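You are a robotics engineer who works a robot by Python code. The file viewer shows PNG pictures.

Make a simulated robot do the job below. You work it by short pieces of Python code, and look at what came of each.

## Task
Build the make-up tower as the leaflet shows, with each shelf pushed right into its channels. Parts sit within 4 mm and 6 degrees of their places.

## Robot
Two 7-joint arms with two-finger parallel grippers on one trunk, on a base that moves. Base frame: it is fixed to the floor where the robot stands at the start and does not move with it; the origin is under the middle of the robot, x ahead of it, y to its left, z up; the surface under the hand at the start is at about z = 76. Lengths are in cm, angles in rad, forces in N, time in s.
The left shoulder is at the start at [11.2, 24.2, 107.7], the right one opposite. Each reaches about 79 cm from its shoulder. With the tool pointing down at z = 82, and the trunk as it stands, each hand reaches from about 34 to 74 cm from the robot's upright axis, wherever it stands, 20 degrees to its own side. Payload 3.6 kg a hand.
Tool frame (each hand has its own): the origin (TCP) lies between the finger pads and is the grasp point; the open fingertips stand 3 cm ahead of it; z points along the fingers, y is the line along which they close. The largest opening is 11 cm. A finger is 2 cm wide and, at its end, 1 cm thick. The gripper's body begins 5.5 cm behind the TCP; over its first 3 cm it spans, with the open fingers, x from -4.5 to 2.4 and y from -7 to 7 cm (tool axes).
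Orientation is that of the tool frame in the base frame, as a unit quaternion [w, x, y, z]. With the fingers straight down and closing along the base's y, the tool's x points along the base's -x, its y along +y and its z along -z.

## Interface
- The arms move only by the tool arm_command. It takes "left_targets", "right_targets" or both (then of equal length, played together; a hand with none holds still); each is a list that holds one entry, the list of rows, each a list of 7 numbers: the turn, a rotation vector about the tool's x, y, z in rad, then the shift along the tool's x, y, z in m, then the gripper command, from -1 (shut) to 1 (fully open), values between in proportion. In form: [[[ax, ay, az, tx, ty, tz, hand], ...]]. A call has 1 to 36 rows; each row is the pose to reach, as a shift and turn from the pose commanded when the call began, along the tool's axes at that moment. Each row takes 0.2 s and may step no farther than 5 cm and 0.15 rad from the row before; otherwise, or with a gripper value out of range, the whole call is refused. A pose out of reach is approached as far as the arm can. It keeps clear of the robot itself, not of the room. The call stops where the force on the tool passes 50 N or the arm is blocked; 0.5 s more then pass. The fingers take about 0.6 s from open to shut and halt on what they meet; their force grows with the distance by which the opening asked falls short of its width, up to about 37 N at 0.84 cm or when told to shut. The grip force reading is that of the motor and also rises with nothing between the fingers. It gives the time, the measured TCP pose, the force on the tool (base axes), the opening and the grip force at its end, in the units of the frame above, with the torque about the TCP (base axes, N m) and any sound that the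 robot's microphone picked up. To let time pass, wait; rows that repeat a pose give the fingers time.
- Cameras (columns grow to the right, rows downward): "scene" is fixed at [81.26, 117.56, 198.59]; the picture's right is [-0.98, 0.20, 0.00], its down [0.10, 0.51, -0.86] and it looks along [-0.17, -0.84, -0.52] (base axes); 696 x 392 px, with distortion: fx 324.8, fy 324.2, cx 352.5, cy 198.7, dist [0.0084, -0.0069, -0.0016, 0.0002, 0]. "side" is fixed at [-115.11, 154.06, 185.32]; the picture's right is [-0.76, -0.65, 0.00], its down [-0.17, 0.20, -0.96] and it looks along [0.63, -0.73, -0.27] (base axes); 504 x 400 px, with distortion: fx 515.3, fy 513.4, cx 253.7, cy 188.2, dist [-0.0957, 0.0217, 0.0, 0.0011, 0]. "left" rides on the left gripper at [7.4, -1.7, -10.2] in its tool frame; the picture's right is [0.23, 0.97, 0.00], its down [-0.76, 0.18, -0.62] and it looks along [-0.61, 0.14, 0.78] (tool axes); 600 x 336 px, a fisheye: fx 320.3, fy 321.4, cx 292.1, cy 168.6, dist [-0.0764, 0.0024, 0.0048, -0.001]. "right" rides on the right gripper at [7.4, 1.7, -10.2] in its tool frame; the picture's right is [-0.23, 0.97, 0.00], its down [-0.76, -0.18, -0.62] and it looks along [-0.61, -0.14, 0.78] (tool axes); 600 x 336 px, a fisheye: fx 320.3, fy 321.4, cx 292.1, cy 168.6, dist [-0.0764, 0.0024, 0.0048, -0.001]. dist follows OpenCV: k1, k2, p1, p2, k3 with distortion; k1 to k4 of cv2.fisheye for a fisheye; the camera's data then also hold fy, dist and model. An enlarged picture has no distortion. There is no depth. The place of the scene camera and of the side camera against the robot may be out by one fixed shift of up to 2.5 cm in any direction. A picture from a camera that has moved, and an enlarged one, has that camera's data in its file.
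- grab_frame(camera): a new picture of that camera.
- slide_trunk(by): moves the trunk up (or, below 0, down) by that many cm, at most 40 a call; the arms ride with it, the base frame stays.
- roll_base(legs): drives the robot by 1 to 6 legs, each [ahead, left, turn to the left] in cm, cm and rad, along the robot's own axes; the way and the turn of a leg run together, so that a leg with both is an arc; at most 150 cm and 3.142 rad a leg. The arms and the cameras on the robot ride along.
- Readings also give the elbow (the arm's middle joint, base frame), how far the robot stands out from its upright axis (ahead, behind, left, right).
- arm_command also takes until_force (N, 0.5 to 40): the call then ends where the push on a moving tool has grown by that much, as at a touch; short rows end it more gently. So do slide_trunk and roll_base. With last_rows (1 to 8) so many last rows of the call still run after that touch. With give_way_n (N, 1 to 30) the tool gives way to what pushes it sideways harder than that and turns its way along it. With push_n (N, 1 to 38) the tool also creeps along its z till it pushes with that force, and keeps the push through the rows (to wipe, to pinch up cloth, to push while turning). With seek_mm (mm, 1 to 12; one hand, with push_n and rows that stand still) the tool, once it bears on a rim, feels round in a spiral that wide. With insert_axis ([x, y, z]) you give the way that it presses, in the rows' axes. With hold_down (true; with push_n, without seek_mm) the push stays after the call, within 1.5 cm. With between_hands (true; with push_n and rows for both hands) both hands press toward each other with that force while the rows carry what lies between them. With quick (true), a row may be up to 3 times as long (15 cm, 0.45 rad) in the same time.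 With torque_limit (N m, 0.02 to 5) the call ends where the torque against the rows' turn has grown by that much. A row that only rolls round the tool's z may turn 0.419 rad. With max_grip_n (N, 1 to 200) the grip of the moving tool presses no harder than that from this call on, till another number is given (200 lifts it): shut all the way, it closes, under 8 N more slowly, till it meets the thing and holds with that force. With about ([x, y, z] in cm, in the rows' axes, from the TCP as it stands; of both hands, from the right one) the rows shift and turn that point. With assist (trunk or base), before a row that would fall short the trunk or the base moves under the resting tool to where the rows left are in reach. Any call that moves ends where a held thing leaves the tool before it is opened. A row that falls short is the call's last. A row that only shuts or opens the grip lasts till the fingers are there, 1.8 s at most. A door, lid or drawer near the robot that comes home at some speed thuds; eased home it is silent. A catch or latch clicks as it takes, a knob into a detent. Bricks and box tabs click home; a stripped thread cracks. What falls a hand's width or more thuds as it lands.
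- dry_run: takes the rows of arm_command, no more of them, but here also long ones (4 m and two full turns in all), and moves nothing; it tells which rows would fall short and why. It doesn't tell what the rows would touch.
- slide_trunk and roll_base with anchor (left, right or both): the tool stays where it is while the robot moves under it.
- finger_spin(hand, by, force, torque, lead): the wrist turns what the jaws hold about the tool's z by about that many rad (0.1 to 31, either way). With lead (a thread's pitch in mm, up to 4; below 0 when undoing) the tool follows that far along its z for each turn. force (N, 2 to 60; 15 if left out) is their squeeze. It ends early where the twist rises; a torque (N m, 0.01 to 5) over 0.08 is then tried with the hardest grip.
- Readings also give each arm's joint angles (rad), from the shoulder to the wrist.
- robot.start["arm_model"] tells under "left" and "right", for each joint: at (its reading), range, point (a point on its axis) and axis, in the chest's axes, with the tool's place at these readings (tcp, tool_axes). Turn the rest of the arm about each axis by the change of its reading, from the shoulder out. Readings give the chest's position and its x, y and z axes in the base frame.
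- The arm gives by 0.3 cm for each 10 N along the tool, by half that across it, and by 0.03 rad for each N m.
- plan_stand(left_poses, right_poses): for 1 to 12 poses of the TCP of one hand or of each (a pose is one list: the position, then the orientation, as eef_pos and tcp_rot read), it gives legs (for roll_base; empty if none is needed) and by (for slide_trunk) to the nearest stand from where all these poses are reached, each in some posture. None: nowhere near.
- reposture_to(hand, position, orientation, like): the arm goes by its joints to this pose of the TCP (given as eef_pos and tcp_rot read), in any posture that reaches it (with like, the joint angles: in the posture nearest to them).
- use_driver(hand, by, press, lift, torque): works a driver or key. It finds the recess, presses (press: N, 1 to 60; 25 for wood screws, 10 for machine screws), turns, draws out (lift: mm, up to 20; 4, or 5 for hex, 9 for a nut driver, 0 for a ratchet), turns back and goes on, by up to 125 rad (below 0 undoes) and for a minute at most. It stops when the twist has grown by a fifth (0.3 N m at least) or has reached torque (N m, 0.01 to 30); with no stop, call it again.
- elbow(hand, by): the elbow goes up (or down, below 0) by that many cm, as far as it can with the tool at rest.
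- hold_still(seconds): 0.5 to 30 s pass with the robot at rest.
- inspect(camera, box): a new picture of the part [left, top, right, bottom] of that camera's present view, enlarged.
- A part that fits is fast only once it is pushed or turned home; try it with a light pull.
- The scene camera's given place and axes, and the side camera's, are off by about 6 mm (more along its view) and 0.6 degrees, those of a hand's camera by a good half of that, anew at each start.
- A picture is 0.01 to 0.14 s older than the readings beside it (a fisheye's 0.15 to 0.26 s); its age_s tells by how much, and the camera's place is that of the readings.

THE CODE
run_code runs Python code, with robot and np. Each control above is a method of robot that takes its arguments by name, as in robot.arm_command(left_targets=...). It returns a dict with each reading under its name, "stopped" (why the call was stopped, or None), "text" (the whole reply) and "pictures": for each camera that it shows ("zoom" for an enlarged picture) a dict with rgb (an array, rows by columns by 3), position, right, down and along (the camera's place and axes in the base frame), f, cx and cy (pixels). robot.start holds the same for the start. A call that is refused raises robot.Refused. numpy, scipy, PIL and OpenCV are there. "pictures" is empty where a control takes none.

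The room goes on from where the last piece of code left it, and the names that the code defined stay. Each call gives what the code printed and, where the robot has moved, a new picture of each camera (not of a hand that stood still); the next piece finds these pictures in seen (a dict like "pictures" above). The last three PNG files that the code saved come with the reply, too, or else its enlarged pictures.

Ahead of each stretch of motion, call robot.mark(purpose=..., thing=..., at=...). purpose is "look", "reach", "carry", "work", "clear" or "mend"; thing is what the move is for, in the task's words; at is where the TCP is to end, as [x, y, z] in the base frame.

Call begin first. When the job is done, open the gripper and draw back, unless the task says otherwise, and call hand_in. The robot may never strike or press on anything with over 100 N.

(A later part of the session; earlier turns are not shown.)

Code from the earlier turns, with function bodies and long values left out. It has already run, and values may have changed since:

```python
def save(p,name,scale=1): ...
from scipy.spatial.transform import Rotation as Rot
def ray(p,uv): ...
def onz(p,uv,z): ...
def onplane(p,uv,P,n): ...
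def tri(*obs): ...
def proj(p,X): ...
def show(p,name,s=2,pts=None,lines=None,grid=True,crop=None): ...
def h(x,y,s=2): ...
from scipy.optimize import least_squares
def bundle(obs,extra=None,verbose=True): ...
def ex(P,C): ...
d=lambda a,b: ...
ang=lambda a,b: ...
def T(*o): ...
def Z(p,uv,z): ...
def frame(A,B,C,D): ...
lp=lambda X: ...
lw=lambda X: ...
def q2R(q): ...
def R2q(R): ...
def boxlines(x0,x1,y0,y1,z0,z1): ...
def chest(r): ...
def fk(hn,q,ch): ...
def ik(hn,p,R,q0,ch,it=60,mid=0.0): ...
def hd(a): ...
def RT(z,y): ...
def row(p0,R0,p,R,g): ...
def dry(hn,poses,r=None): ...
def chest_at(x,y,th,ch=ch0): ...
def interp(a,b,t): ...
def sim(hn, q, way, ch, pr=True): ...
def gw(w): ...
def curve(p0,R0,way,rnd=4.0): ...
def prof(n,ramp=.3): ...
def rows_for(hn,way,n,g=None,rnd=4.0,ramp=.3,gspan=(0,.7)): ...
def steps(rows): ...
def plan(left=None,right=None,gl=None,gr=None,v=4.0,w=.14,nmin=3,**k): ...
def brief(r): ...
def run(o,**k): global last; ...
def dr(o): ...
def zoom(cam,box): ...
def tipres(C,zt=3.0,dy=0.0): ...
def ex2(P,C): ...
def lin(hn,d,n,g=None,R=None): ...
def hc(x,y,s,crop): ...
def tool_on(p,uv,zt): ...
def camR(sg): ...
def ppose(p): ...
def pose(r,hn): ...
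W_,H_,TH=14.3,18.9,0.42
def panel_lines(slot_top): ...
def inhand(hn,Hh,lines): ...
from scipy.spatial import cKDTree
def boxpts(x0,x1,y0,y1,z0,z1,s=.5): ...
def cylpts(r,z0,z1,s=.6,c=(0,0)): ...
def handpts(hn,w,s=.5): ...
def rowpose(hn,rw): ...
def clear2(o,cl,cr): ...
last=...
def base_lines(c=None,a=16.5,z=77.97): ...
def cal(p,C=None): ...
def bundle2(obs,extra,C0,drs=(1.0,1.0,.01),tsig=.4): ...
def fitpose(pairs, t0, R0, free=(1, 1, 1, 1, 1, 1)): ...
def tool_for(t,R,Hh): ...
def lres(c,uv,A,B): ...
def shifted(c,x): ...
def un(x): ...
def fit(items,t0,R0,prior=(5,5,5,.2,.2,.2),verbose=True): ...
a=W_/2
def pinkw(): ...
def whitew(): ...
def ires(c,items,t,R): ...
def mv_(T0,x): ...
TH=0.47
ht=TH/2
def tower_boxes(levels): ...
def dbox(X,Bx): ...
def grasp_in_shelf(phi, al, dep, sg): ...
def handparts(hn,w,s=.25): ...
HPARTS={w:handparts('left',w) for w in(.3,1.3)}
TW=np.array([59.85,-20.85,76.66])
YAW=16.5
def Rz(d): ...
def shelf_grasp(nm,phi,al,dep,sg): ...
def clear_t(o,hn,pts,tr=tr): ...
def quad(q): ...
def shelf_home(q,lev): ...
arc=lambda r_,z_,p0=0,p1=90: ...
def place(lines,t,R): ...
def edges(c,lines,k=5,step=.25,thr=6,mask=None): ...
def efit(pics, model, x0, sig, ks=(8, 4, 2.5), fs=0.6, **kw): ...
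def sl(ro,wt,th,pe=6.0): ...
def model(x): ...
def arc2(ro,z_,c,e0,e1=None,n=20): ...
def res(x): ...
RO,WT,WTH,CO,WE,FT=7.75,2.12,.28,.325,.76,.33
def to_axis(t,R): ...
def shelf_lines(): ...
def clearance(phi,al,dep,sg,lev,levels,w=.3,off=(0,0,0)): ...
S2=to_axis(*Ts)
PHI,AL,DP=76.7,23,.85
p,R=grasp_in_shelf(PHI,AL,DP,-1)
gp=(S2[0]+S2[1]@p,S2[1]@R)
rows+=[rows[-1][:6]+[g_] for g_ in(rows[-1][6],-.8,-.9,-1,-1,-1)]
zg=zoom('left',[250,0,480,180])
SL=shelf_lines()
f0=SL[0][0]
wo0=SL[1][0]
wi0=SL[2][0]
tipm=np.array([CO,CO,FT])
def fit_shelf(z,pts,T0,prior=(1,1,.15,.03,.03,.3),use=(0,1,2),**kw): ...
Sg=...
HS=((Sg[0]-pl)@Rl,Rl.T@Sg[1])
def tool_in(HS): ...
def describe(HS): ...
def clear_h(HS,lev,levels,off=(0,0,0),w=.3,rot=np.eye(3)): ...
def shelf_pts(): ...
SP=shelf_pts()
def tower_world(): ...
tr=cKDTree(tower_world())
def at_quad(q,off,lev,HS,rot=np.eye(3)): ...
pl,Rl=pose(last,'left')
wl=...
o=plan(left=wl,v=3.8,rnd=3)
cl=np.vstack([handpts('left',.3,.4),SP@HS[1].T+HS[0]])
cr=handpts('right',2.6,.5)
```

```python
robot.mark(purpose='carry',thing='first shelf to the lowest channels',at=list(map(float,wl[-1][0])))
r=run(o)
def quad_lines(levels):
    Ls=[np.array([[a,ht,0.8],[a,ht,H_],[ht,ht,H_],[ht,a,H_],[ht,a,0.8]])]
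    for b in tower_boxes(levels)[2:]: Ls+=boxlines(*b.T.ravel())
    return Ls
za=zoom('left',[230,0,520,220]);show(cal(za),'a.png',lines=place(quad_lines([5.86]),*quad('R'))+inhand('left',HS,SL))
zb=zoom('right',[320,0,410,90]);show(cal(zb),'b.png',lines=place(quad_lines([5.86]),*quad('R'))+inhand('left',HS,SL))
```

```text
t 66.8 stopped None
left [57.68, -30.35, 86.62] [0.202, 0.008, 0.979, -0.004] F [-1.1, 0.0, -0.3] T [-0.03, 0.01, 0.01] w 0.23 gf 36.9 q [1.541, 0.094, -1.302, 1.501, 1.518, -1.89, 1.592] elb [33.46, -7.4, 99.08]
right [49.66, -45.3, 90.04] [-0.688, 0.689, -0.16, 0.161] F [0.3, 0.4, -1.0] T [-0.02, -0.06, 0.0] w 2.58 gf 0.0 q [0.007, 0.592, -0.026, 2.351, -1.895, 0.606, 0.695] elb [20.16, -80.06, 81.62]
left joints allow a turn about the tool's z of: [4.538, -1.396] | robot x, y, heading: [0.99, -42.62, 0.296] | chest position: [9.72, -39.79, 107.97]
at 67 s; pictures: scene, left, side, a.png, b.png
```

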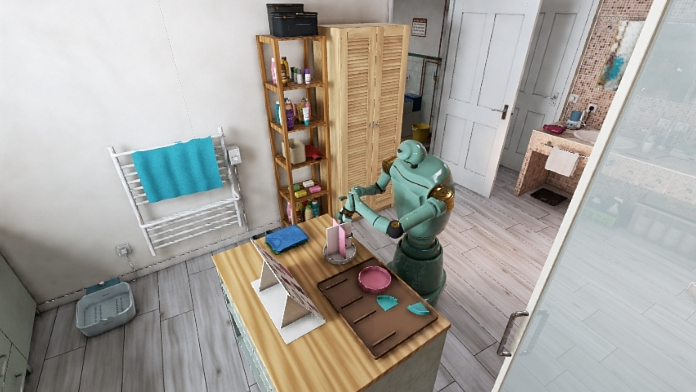

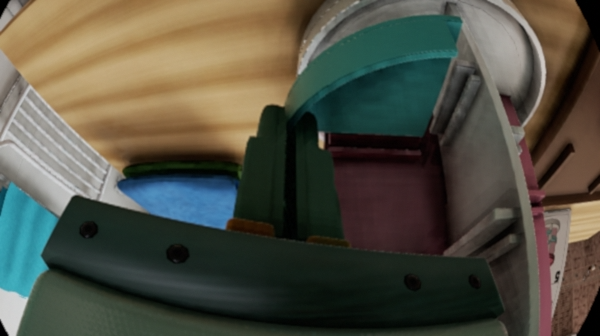

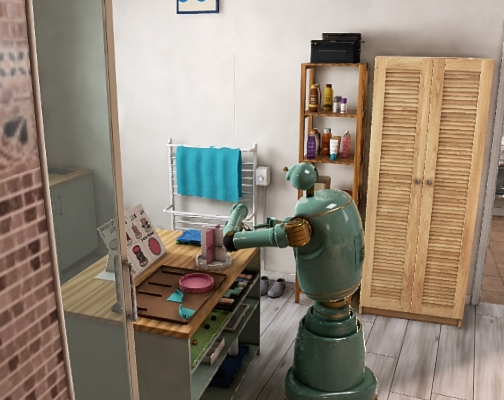

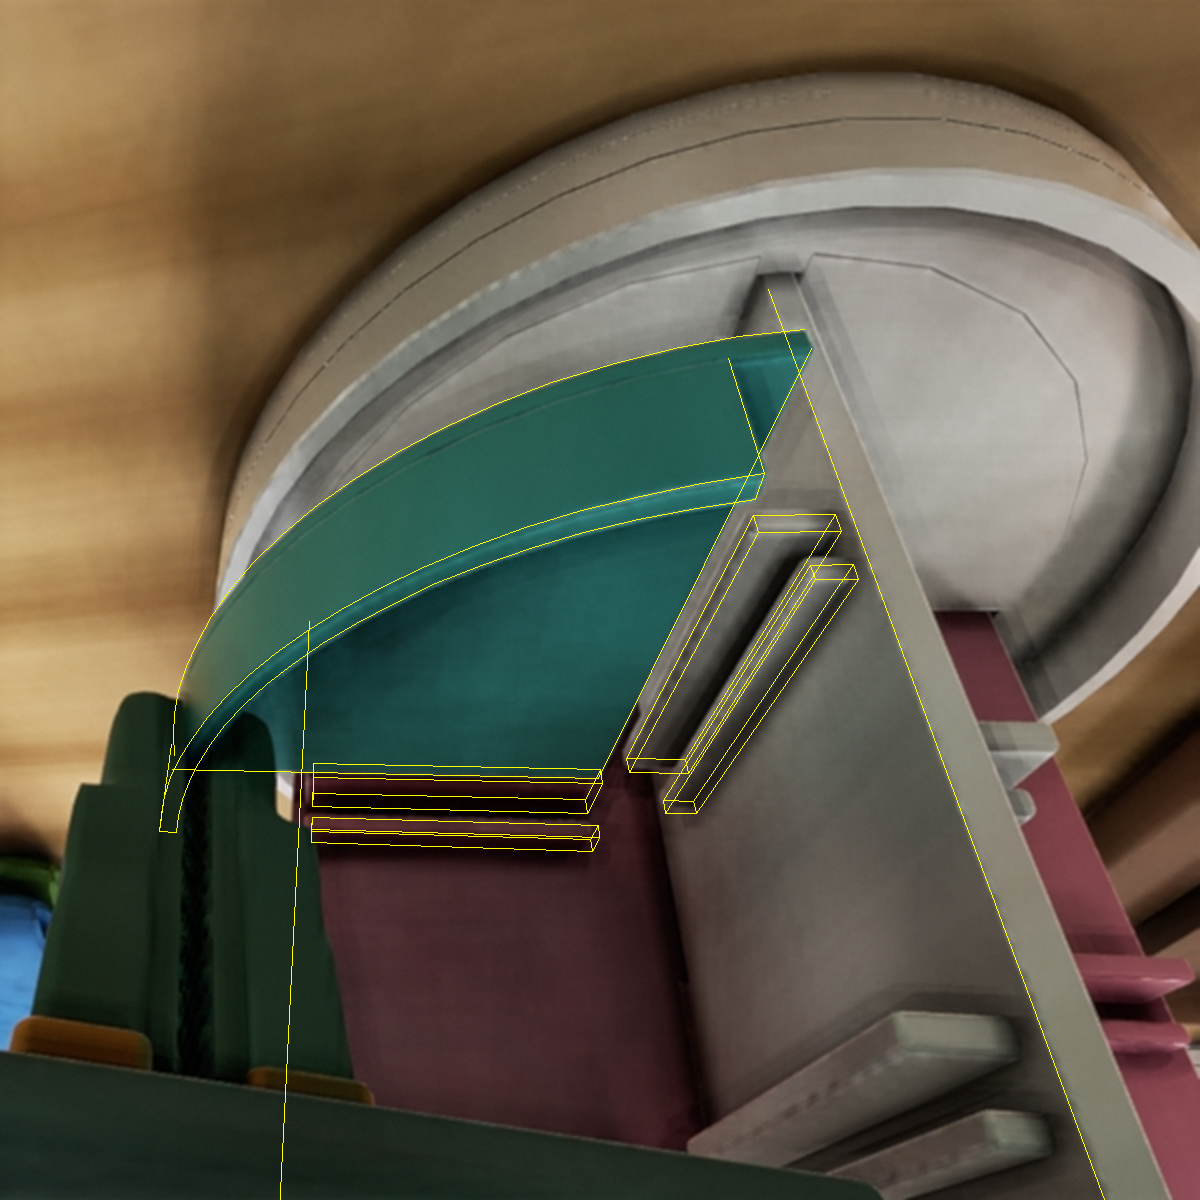

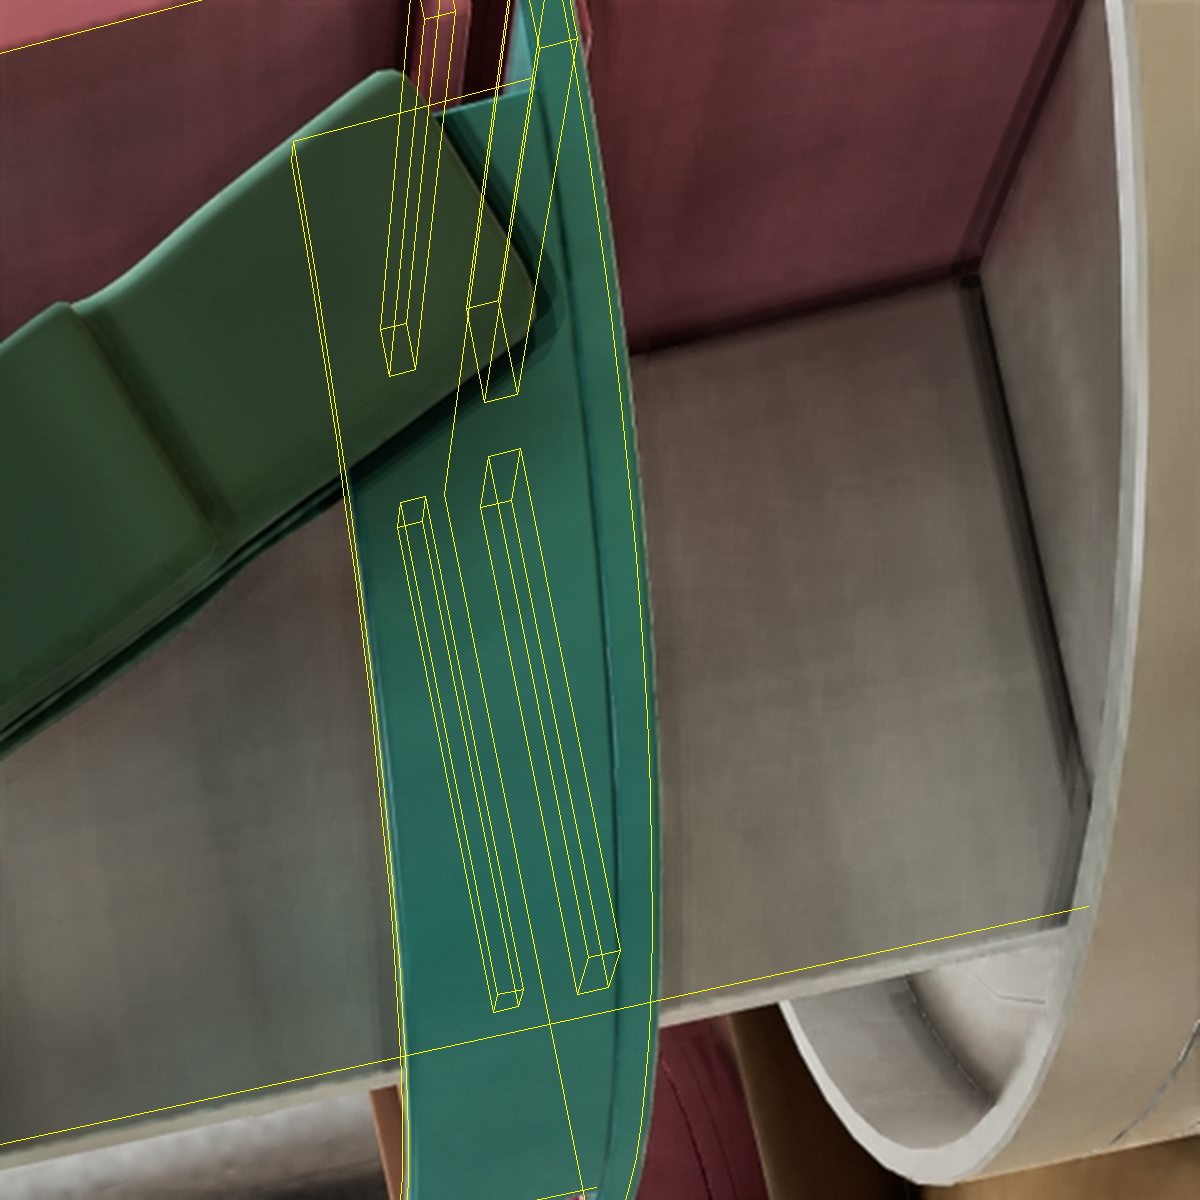

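```python
zb=zoom('right',[315,0,415,6]);show(zb,'a.png')
zc=zoom('right',[270,20,420,130]);show(zc,'b.png')
za2=zoom('left',[400,40,520,170]);q=dict(za2);q['rgb']=(255*(za2['rgb']/255.)**.7).astype(np.uint8);show(q,'c.png')
```

```text
at 67 s; pictures: a.png, b.png, c.png
```

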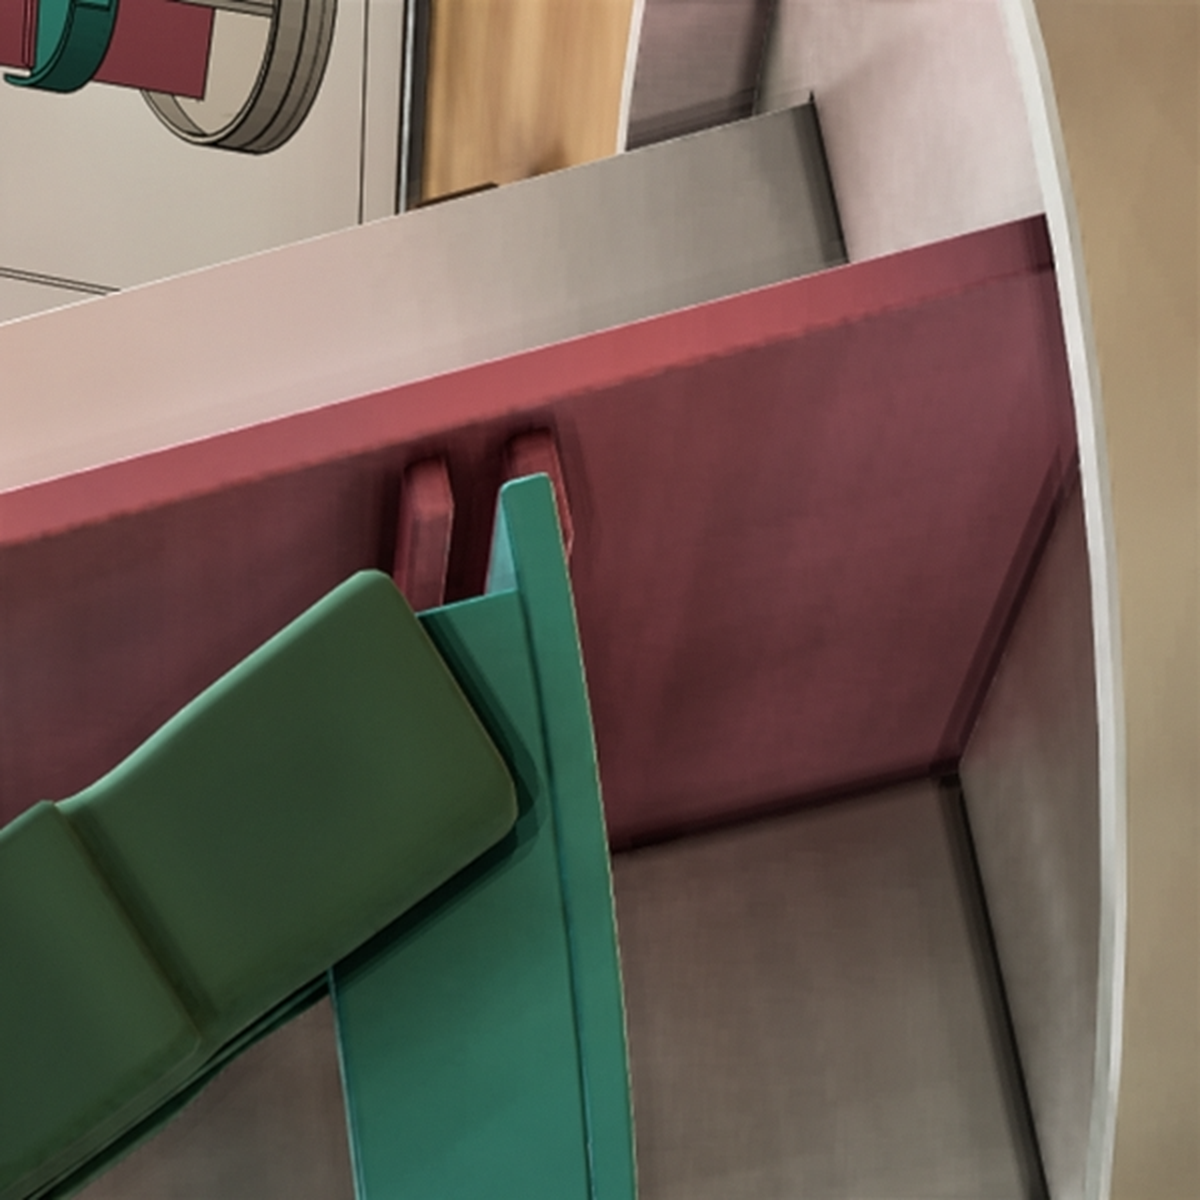

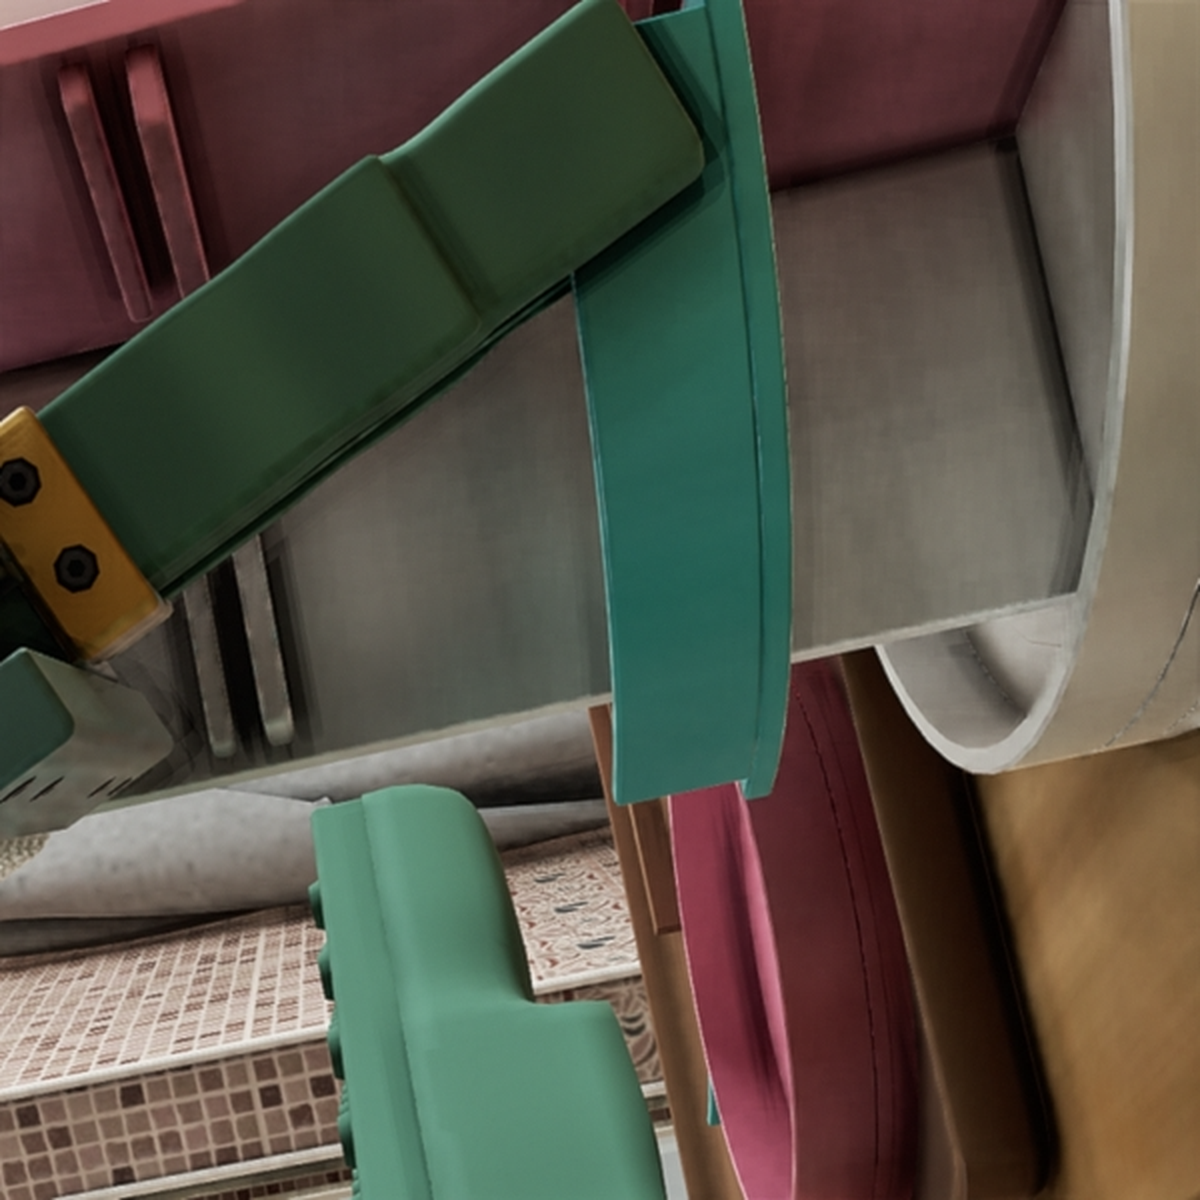

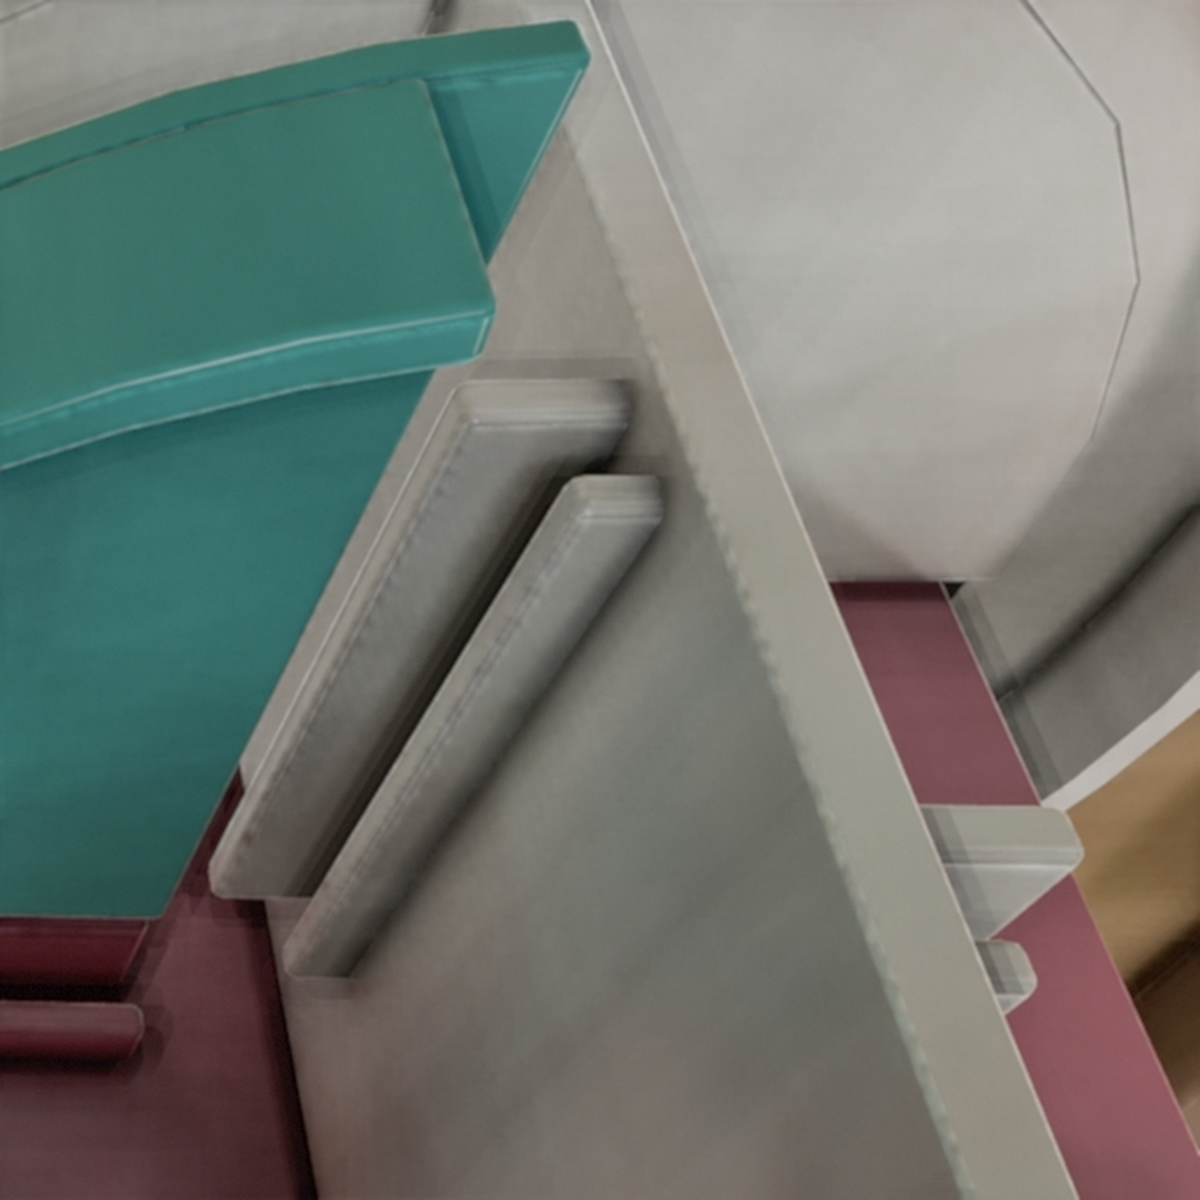

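```python
def arcres(c,uv,pts):
    q=proj(c,pts);dd=q-h(*uv);i=np.clip(np.linalg.norm(dd,axis=1).argmin(),1,len(q)-2);tn=q[i+1]-q[i-1];tn/=np.linalg.norm(tn);return [dd[i]@[-tn[1],tn[0]]]
ARCB=arc2(RO,0,CO,0,n=200)+[CO,CO,0];ARCT=arc2(RO-.04,WT,CO,WE,n=200)+[CO,CO,0]
SM={'tip':[tipm],'Aft':[f0],'Afb':[f0-[0,0,FT]],'Awo':[wo0],'Awb':[wo0-[0,0,WT-FT]],'Awi':[wi0],'Bedge':[tipm,SL[0][2]],'Aedge':[tipm,f0],
    'Bft':[SL[0][2]],'Bfb':[SL[0][2]-[0,0,FT]],'Bwo':[SL[1][-1]],'Bwi':[SL[2][-1]],'Bwb':[SL[1][-1]-[0,0,WT-FT]]}
sp=lambda L_:[(uv,*SM[k]) for k,uv in L_]
cA,cA2,cB,cC=[cal(z) for z in(za,za2,zb,zc)]
pl,Rl=pose(last,'left');S0=(pl+Rl@HS[0],Rl@HS[1]);Q0=quad('R')
V=lambda x_,y_:([x_,y_,2],[x_,y_,12])
def res(x):
    Q=mv_(Q0,x[:6]);Sx=mv_(S0,x[6:12]);b,c=shifted(cB,x[12:18]),shifted(cC,x[12:18]);lo,tp_,u0,u1,e0,e1=x[18:24];A=ht+x[24];Bf=ht+x[25];hl,hu=x[26:28]
    r=ires(cA2,[((456,383),[e1,A+hl,lo]),((470,425),[e1,A+hl,tp_]),((632,422),[e1,A,tp_]),((213,897),[e0,A+hl,tp_]),((570,477),[e1,A+hu,u0]),((583,518),[e1,A+hu,u1]),((666,517),[e1,A,u1]),((287,977),[e0,A+hu,u1]),
      ((563,125),*V(a,A)),((968,1200),*V(a,A)),((590,0),*V(a,A-TH)),((1077,1200),*V(a,A-TH)),((0,1000),[Bf+hu,2,u0],[Bf+hu,6,u0]),((945,583),*V(Bf,-a)),((1200,1160),*V(Bf,-a))],*Q)
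    r+=ires(cA,[((896,1012),[e1,A+hl,lo+7]),((907,1053),[e1,A+hl,tp_+7]),((1020,1058),[e1,A,tp_+7])],*Q)
    r+=ires(b,[((0,493),*V(Bf-TH,a)),((1045,213),*V(Bf-TH,a)),((0,548),*V(Bf,a)),((1050,268),*V(Bf,a)),((510,438),[Bf,e1,tp_]),((549,430),[Bf,e1,lo]),((405,464),[Bf,e1,u1]),((442,457),[Bf,e1,u0]),((454,505),[Bf+hu,e1,u0]),((574,535),[Bf+hl,e1,lo]),((0,325),*V(-a,A)),((812,101),*V(-a,A))],*Q)
    r+=ires(c,[((127,53),[Bf,e1,tp_+7]),((159,46),[Bf,e1,lo+7]),((58,70),[Bf,e1,u1+7]),((88,64),[Bf,e1,u0+7]),((268,744),[e1,A+hl,tp_+7]),((293,740),[e1,A+hl,lo+7]),((211,759),[e1,A+hu,u1+7]),((235,754),[e1,A+hu,u0+7]),((1078,590),*V(a,A)),((795,664),*V(a,A-TH)),((590,707),*V(a,A-TH))],*Q)
    n1=len(r)
    r+=ires(cA2,sp([('Afb',(573,20)),('Aft',(591,62)),('Awo',(496,306)),('Awi',(479,358)),('tip',(160,916)),('Bedge',(0,915))]),*Sx)
    r+=arcres(cA,(213,609),ARCB@Sx[1].T+Sx[0])+arcres(cA,(400,447),ARCB@Sx[1].T+Sx[0])
    r+=ires(b,sp([('Bfb',(548,473)),('Bft',(503,480)),('Bwb',(518,588))]),*Sx)+ires(c,sp([('Aft',(747,798)),('Afb',(771,794)),('Awo',(616,805))]),*Sx)
    for cc_,uv,ar in((b,(610,850),ARCB),(b,(636,1200),ARCB),(c,(790,450),ARCB),(b,(330,970),ARCT),(c,(602,560),ARCT)): r+=arcres(cc_,uv,ar@Sx[1].T+Sx[0])
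    return np.array(r+list(x[:3]/.5)+list(x[3:6]/.01)+list(x[6:9]/.2)+list(x[9:12]/.01)+list(x[12:15]/.3)+list(x[15:18]/.005)+[(tp_-5.86)/.02,(e0-1.6)/.1,(e1-6.9)/.05,x[24]/.04,x[25]/.04,(hl-1)/.05,(hu-.5)/.05])
s=least_squares(res,np.r_[np.zeros(18),5.54,5.86,6.46,6.72,1.6,6.9,0,0,1,.5],loss='soft_l1');print(s.fun.round(1));x=s.x;print(x[:6],x[6:12],x[12:18],x[18:],sep='\n')
Q=mv_(Q0,x[:6]);Sx=mv_(S0,x[6:12]);XR=x[12:18].copy()
def rel(Sx,Q):
    for k in('tip','Afb','Bfb'):
        m=np.array(SM[k][0]);m[2]=0;print(k,(Sx[0]+Sx[1]@m-Q[0])@Q[1])
    print('rot',Rot.from_matrix(Q[1].T@Sx[1]).as_rotvec())
rel(Sx,Q)
```

```text
[  1.   -0.2  -0.2  -1.6  -0.1  -1.3   1.6   0.2   0.1   0.4  -0.1  -0.8   0.1  -0.6   1.1   1.1   0.9  -0.6  -0.7  -0.5   0.6  -1.5   0.2  -0.5
   0.8  -0.4  -0.6   1.2  -0.    0.5  -0.6   0.2  -0.4  -1.3   0.7   1.7  -1.3  -0.5   1.5   1.4  -0.4   0.7   2.1   0.2   0.4   0.6  -0.2  -0.7
  -0.1  -2.   -0.5  -0.1   0.5  -1.8  -0.1  -1.1 -10.3  -1.  -11.    0.7  -6.   -0.1  -6.    0.2  -0.6   0.2   0.6  -0.1  -0.7  -2.    0.7   0.8
  -0.7   0.4  -1.4   0.8  -0.3  -1.4  -1.8  -0.5  -0.4  -0.1   2.    1.5  -1.7   0.1   1.1   0.1   0.6   1.7   1.3  -2.5  -0.2  -0.5   2.4   3.7
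  -0.1  -0.3  -0.1  -0.4  -0.1  -0.2   0.1  -0.   -0.1  -0.2  -0.1  -0.5   0.    0.3   0.2  -0.1  -0.   -0.5  -0.    0.   -1.6   0.2  -2.5  -0.6
  -0.5]
[-0.038 -0.126 -0.057 -0.004 -0.001 -0.002]
[ 0.03  -0.009 -0.022 -0.002 -0.001 -0.005]
[ 0.002  0.088  0.051 -0.    -0.    -0.003]
[ 5.486  5.86   6.383  6.724  1.603  6.822  0.009 -0.1    0.971  0.477]
tip [2.183 1.953 6.179]
Afb [9.601 1.907 6.167]
Bfb [2.228 9.371 6.194]
rot [ 0.002  0.002 -0.006]
at 67 s; pictures: none, as the robot has not moved
```

```python
RAIL=x[18:].copy()
HS=((Sx[0]-pl)@Rl,Rl.T@Sx[1]);describe(HS);print(clear_h(HS,5.86,[5.86,12.86],off=(-.1,.2,0)))
def goal(Q,tip,lev,HS,rot=np.eye(3)):
    R=Q[1]@rot;return tool_for(Q[0]+Q[1]@[tip[0],tip[1],lev]-R@[CO,CO,0],R,HS)
g1=goal(Q,(1.6,1.6),5.99,HS);g2=goal(Q,(.88,1.0),5.99,HS)
robot.mark(purpose='work',thing='slide the first shelf into its channels',at=list(map(float,g2[0])))
rows=[row(pl,Rl,*interp((pl,Rl),g1,t),-1) for t in(.4,.8,1)]+[row(pl,Rl,*interp(g1,g2,t),-1) for t in(.3,.6,.85,1)]
r=run({'left_targets':[rows]},until_force=3)
zb=zoom('right',[335,0,395,6]);show(zb,'a.png')
zc=zoom('right',[335,60,400,120]);show(zc,'b.png')
za2=zoom('left',[400,40,520,170]);q=dict(za2);q['rgb']=(255*(za2['rgb']/255.)**.7).astype(np.uint8);show(q,'c.png')
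```

```text
tips at [1.784 7.283 1.165] phi 76.2374061756866 r 7.49826899317297 closing dir 72.92772579254802 y_z 0.0035862252560855644 lean 23.092848126270106
{'fin': 0.22, 'house': -0.07, 'box': 0.31, 'cam': 6.46, 'wrist': 1.98}
t 68.4 stopped None
left [58.92, -29.14, 86.52] [0.201, 0.005, 0.98, -0.003] F [0.2, -0.2, -0.5] T [0.01, 0.01, -0.02] w 0.23 gf 37.1 q [1.539, 0.101, -1.288, 1.456, 1.506, -1.866, 1.538] elb [33.15, -6.84, 99.09]
right [49.66, -45.29, 90.04] [-0.688, 0.689, -0.16, 0.161] F [-0.2, 1.1, -0.3] T [0.02, -0.03, 0.0] w 2.58 gf 0.1 q [0.007, 0.592, -0.026, 2.351, -1.895, 0.606, 0.695] elb [20.16, -80.06, 81.62]
left joints allow a turn about the tool's z of: [4.538, -1.396] | robot x, y, heading: [0.99, -42.62, 0.296] | chest position: [9.72, -39.79, 107.97]
at 68 s; pictures: scene, left, side, a.png, b.png, c.png
```

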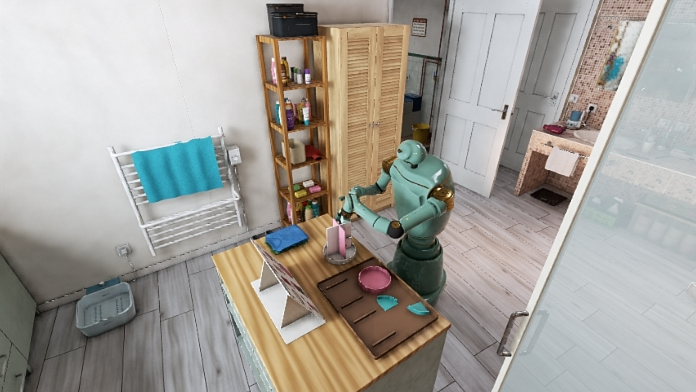

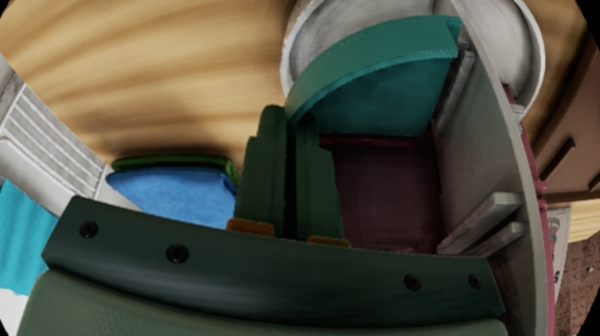

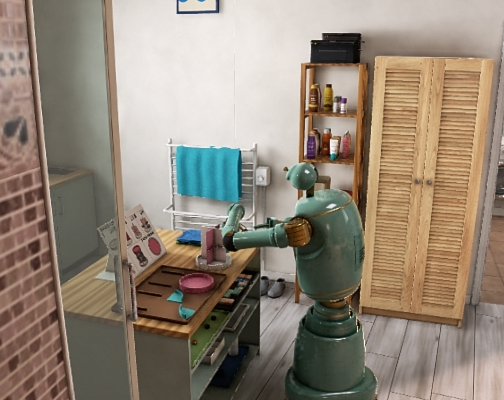

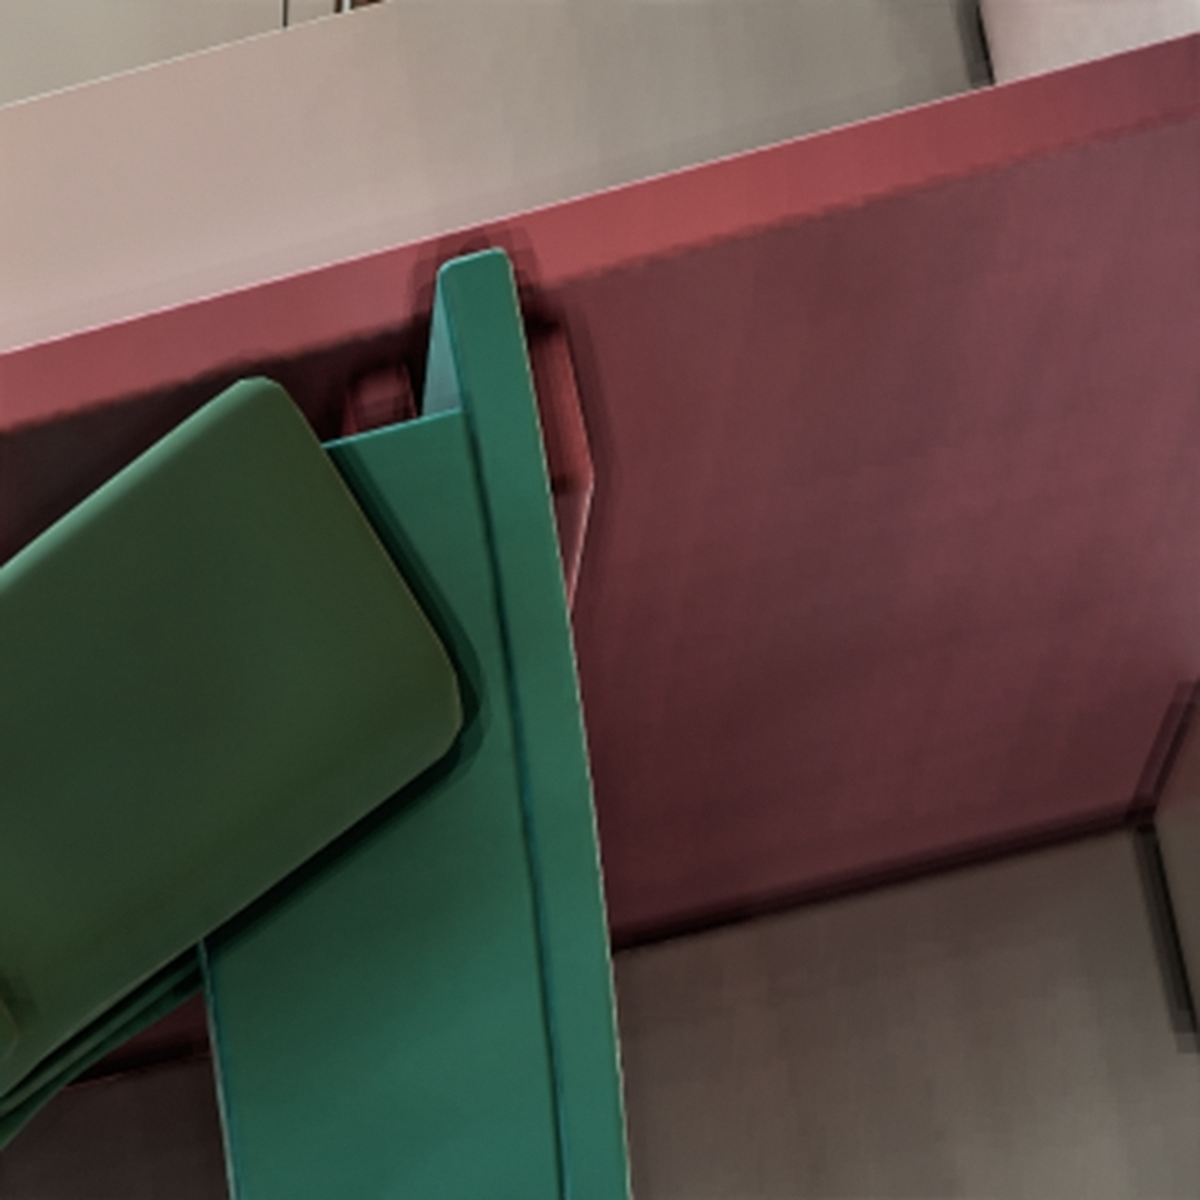

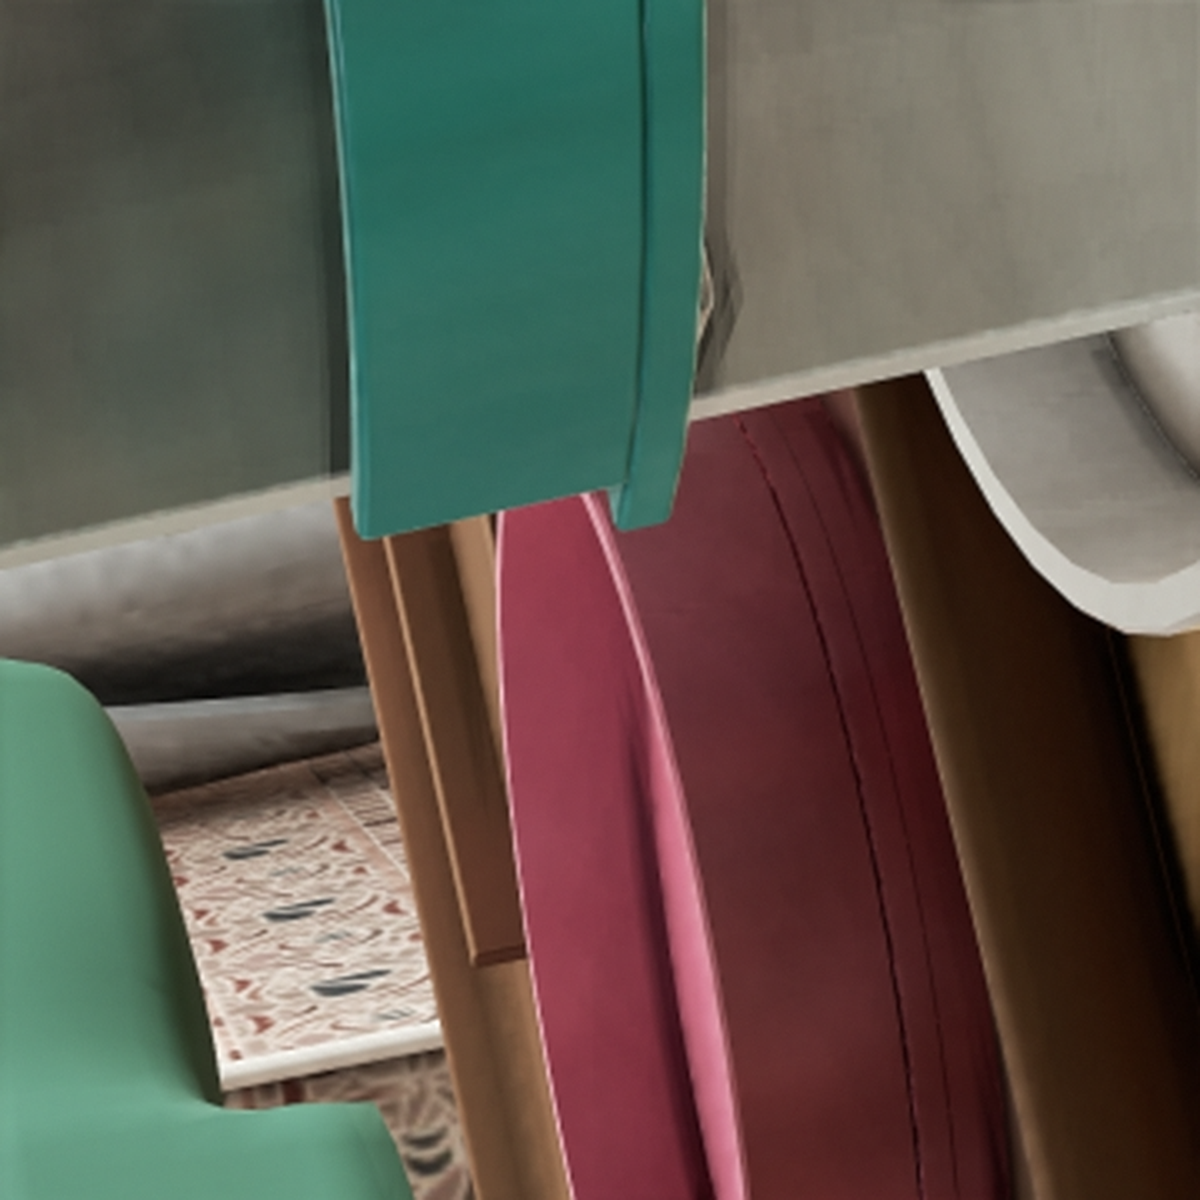

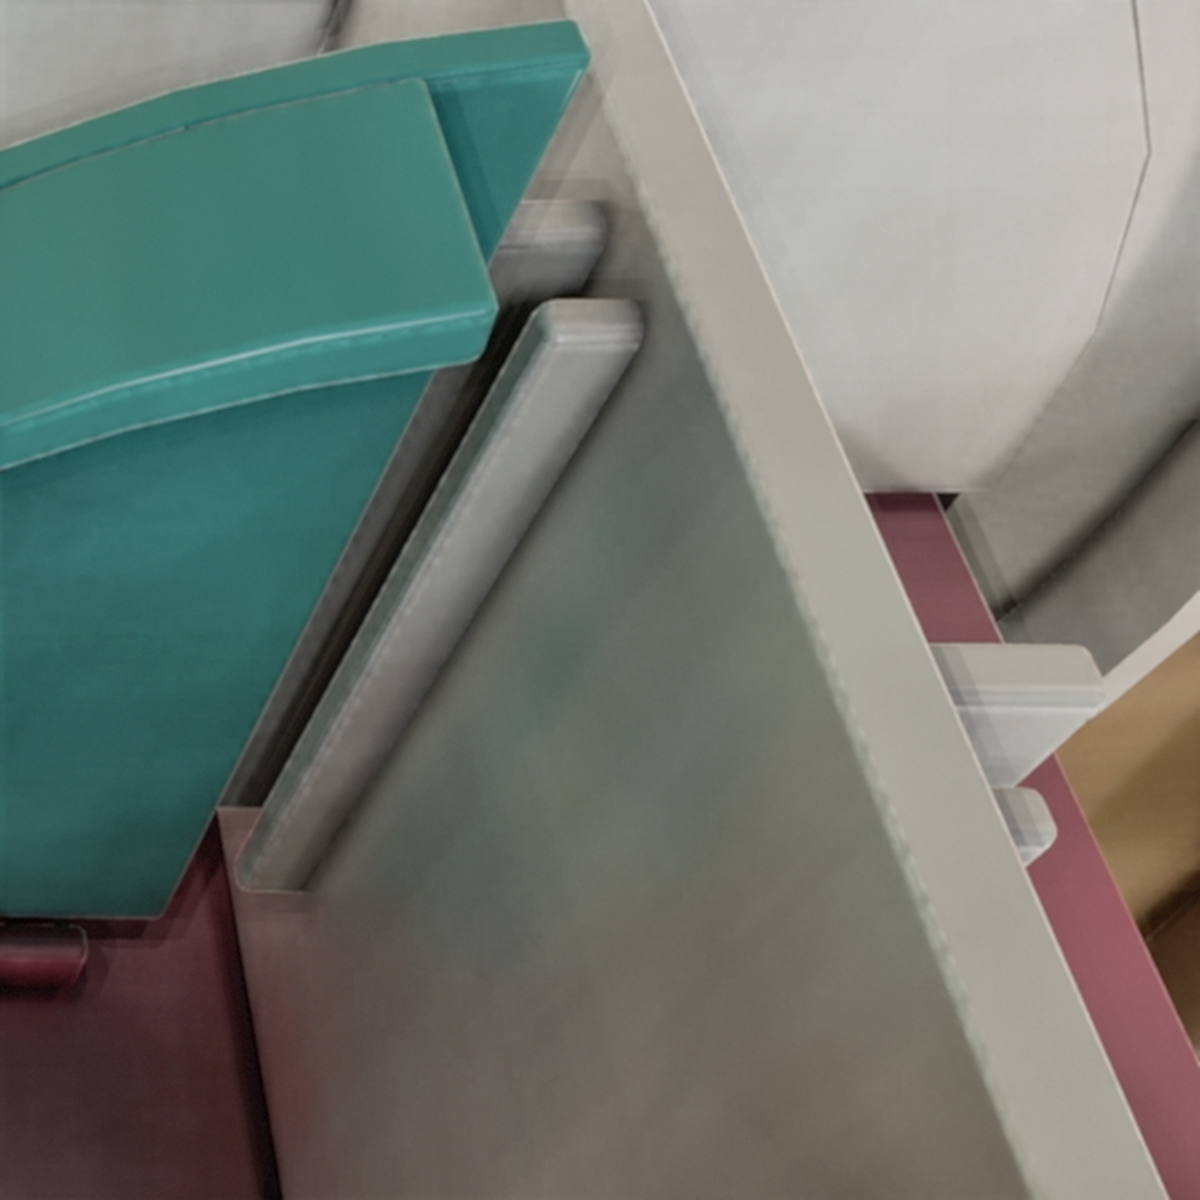

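```python
lo,tp_,u0,u1,e0,e1,dA,dB,hl,hu=RAIL;A=ht+dA;Bf=ht+dB
def carry_cam(c,T0,T1):
    dR=T1[1]@T0[1].T;q=dict(c);q['position']=T1[0]+dR@(c['position']-T0[0])
    for k in('right','down','along'):q[k]=dR@c[k]
    return q
def refit(Q,left_items,right_items,right_arcs=()):
    pl,Rl=pose(last,'left');S0=(pl+Rl@HS[0],Rl@HS[1])
    def res(x):
        Sx=mv_(S0,x);r=[]
        for z,items in left_items: r+=ires(carry_cam(cal(z),S0,Sx),items,*Q)
        for z,items in right_items: r+=ires(shifted(cal(z),XR),items,*Sx)
        for z,uv,ar in right_arcs: r+=arcres(shifted(cal(z),XR),uv,ar@Sx[1].T+Sx[0])
        return np.array(r+list(x[:3]/.3)+list(x[3:]/.003))
    s=least_squares(res,np.zeros(6),loss='soft_l1');print(s.fun.round(1),s.x);Sx=mv_(S0,s.x);rel(Sx,Q);return Sx,S0
Sx,S0=refit(Q,[(za2,[((541,300),[e1,A+hu,u0]),((553,345),[e1,A+hu,u1]),((646,343),[e1,A,u1]),((608,245),[e1,A,tp_]),((240,890),[e0,A+hu,u1]),((603,100),*V(a,A)),((1035,1200),*V(a,A)),((648,0),*V(a,A-TH)),((1168,1200),*V(a,A-TH)),((0,924),[Bf+hu,2,u0],[Bf+hu,6,u0]),((935,494),*V(Bf,-a)),((1200,1067),*V(Bf,-a))])],
 [(zb,sp([('Bfb',(506,246)),('Bft',(438,260)),('Bwb',(465,408))])),(zc,sp([('Aft',(618,531)),('Afb',(670,522)),('Awo',(358,542))]))],[(zb,(611,950),ARCB),(zc,(706,100),ARCB)])
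```

```text
[-0.3  1.4  0.5 -1.1 -0.1 -0.7  0.3 -1.5  0.4  1.6  0.1  0.8 -0.2 -0.6 -0.1  0.2 -0.3 -1.5  0.5  1.7  1.9  1.1 -2.2  1.5  0.4 -0.3 -0.4  3.4  0.5
 -2.5 -0.7 -0.4 -0.4  0.5  0.5 -0.   0.5] [-0.121 -0.13   0.159  0.002 -0.     0.001]
tip [0.845 1.124 6.114]
Afb [8.263 1.147 6.094]
Bfb [0.822 8.543 6.125]
rot [0.002 0.003 0.003]
at 68 s; pictures: none, as the robot has not moved
```

```python
def delta_goal(Sx,Q,tip,lev,rot=np.eye(3)):
    # tool target that takes the shelf from its fitted pose to the wanted one, applied to the reading
    pl,Rl=pose(last,'left');g0=tool_for(*Sx,HS);g1=goal(Q,tip,lev,HS,rot)
    return pl+g1[0]-g0[0],g1[1]@g0[1].T@Rl
pl,Rl=pose(last,'left')
g1=delta_goal(Sx,Q,(.84,1.05),5.93);g2=delta_goal(Sx,Q,(.48,.62),5.95)
rows=[row(pl,Rl,*interp((pl,Rl),g1,t),-1) for t in(.6,1,1)]+[row(pl,Rl,*interp(g1,g2,t),-1) for t in(.25,.5,.75,1)]
r=run({'left_targets':[rows]},until_force=3)
zb=zoom('right',[335,0,395,6]);show(zb,'a.png')
zc=zoom('right',[200,20,400,130]);show(zc,'b.png')
za2=zoom('left',[400,40,520,170]);q=dict(za2);q['rgb']=(255*(za2['rgb']/255.)**.7).astype(np.uint8);show(q,'c.png')
```

```text
t 70.2 stopped None
left [58.88, -28.63, 86.4] [0.202, 0.003, 0.979, -0.001] F [-1.1, -1.6, 1.7] T [0.15, 0.03, 0.14] w 0.23 gf 37.5 q [1.538, 0.112, -1.288, 1.456, 1.503, -1.864, 1.529] elb [33.03, -6.99, 99.16]
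right [49.64, -45.32, 90.04] [-0.688, 0.689, -0.16, 0.161] F [0.3, 0.3, -0.3] T [-0.04, -0.01, 0.02] w 2.58 gf 0.0 q [0.007, 0.592, -0.026, 2.351, -1.895, 0.606, 0.695] elb [20.16, -80.06, 81.62]
left joints allow a turn about the tool's z of: [4.538, -1.396] | robot x, y, heading: [0.99, -42.63, 0.296] | chest position: [9.79, -40.04, 108.04]
at 70 s; pictures: scene, left, side, a.png, b.png, c.png
```

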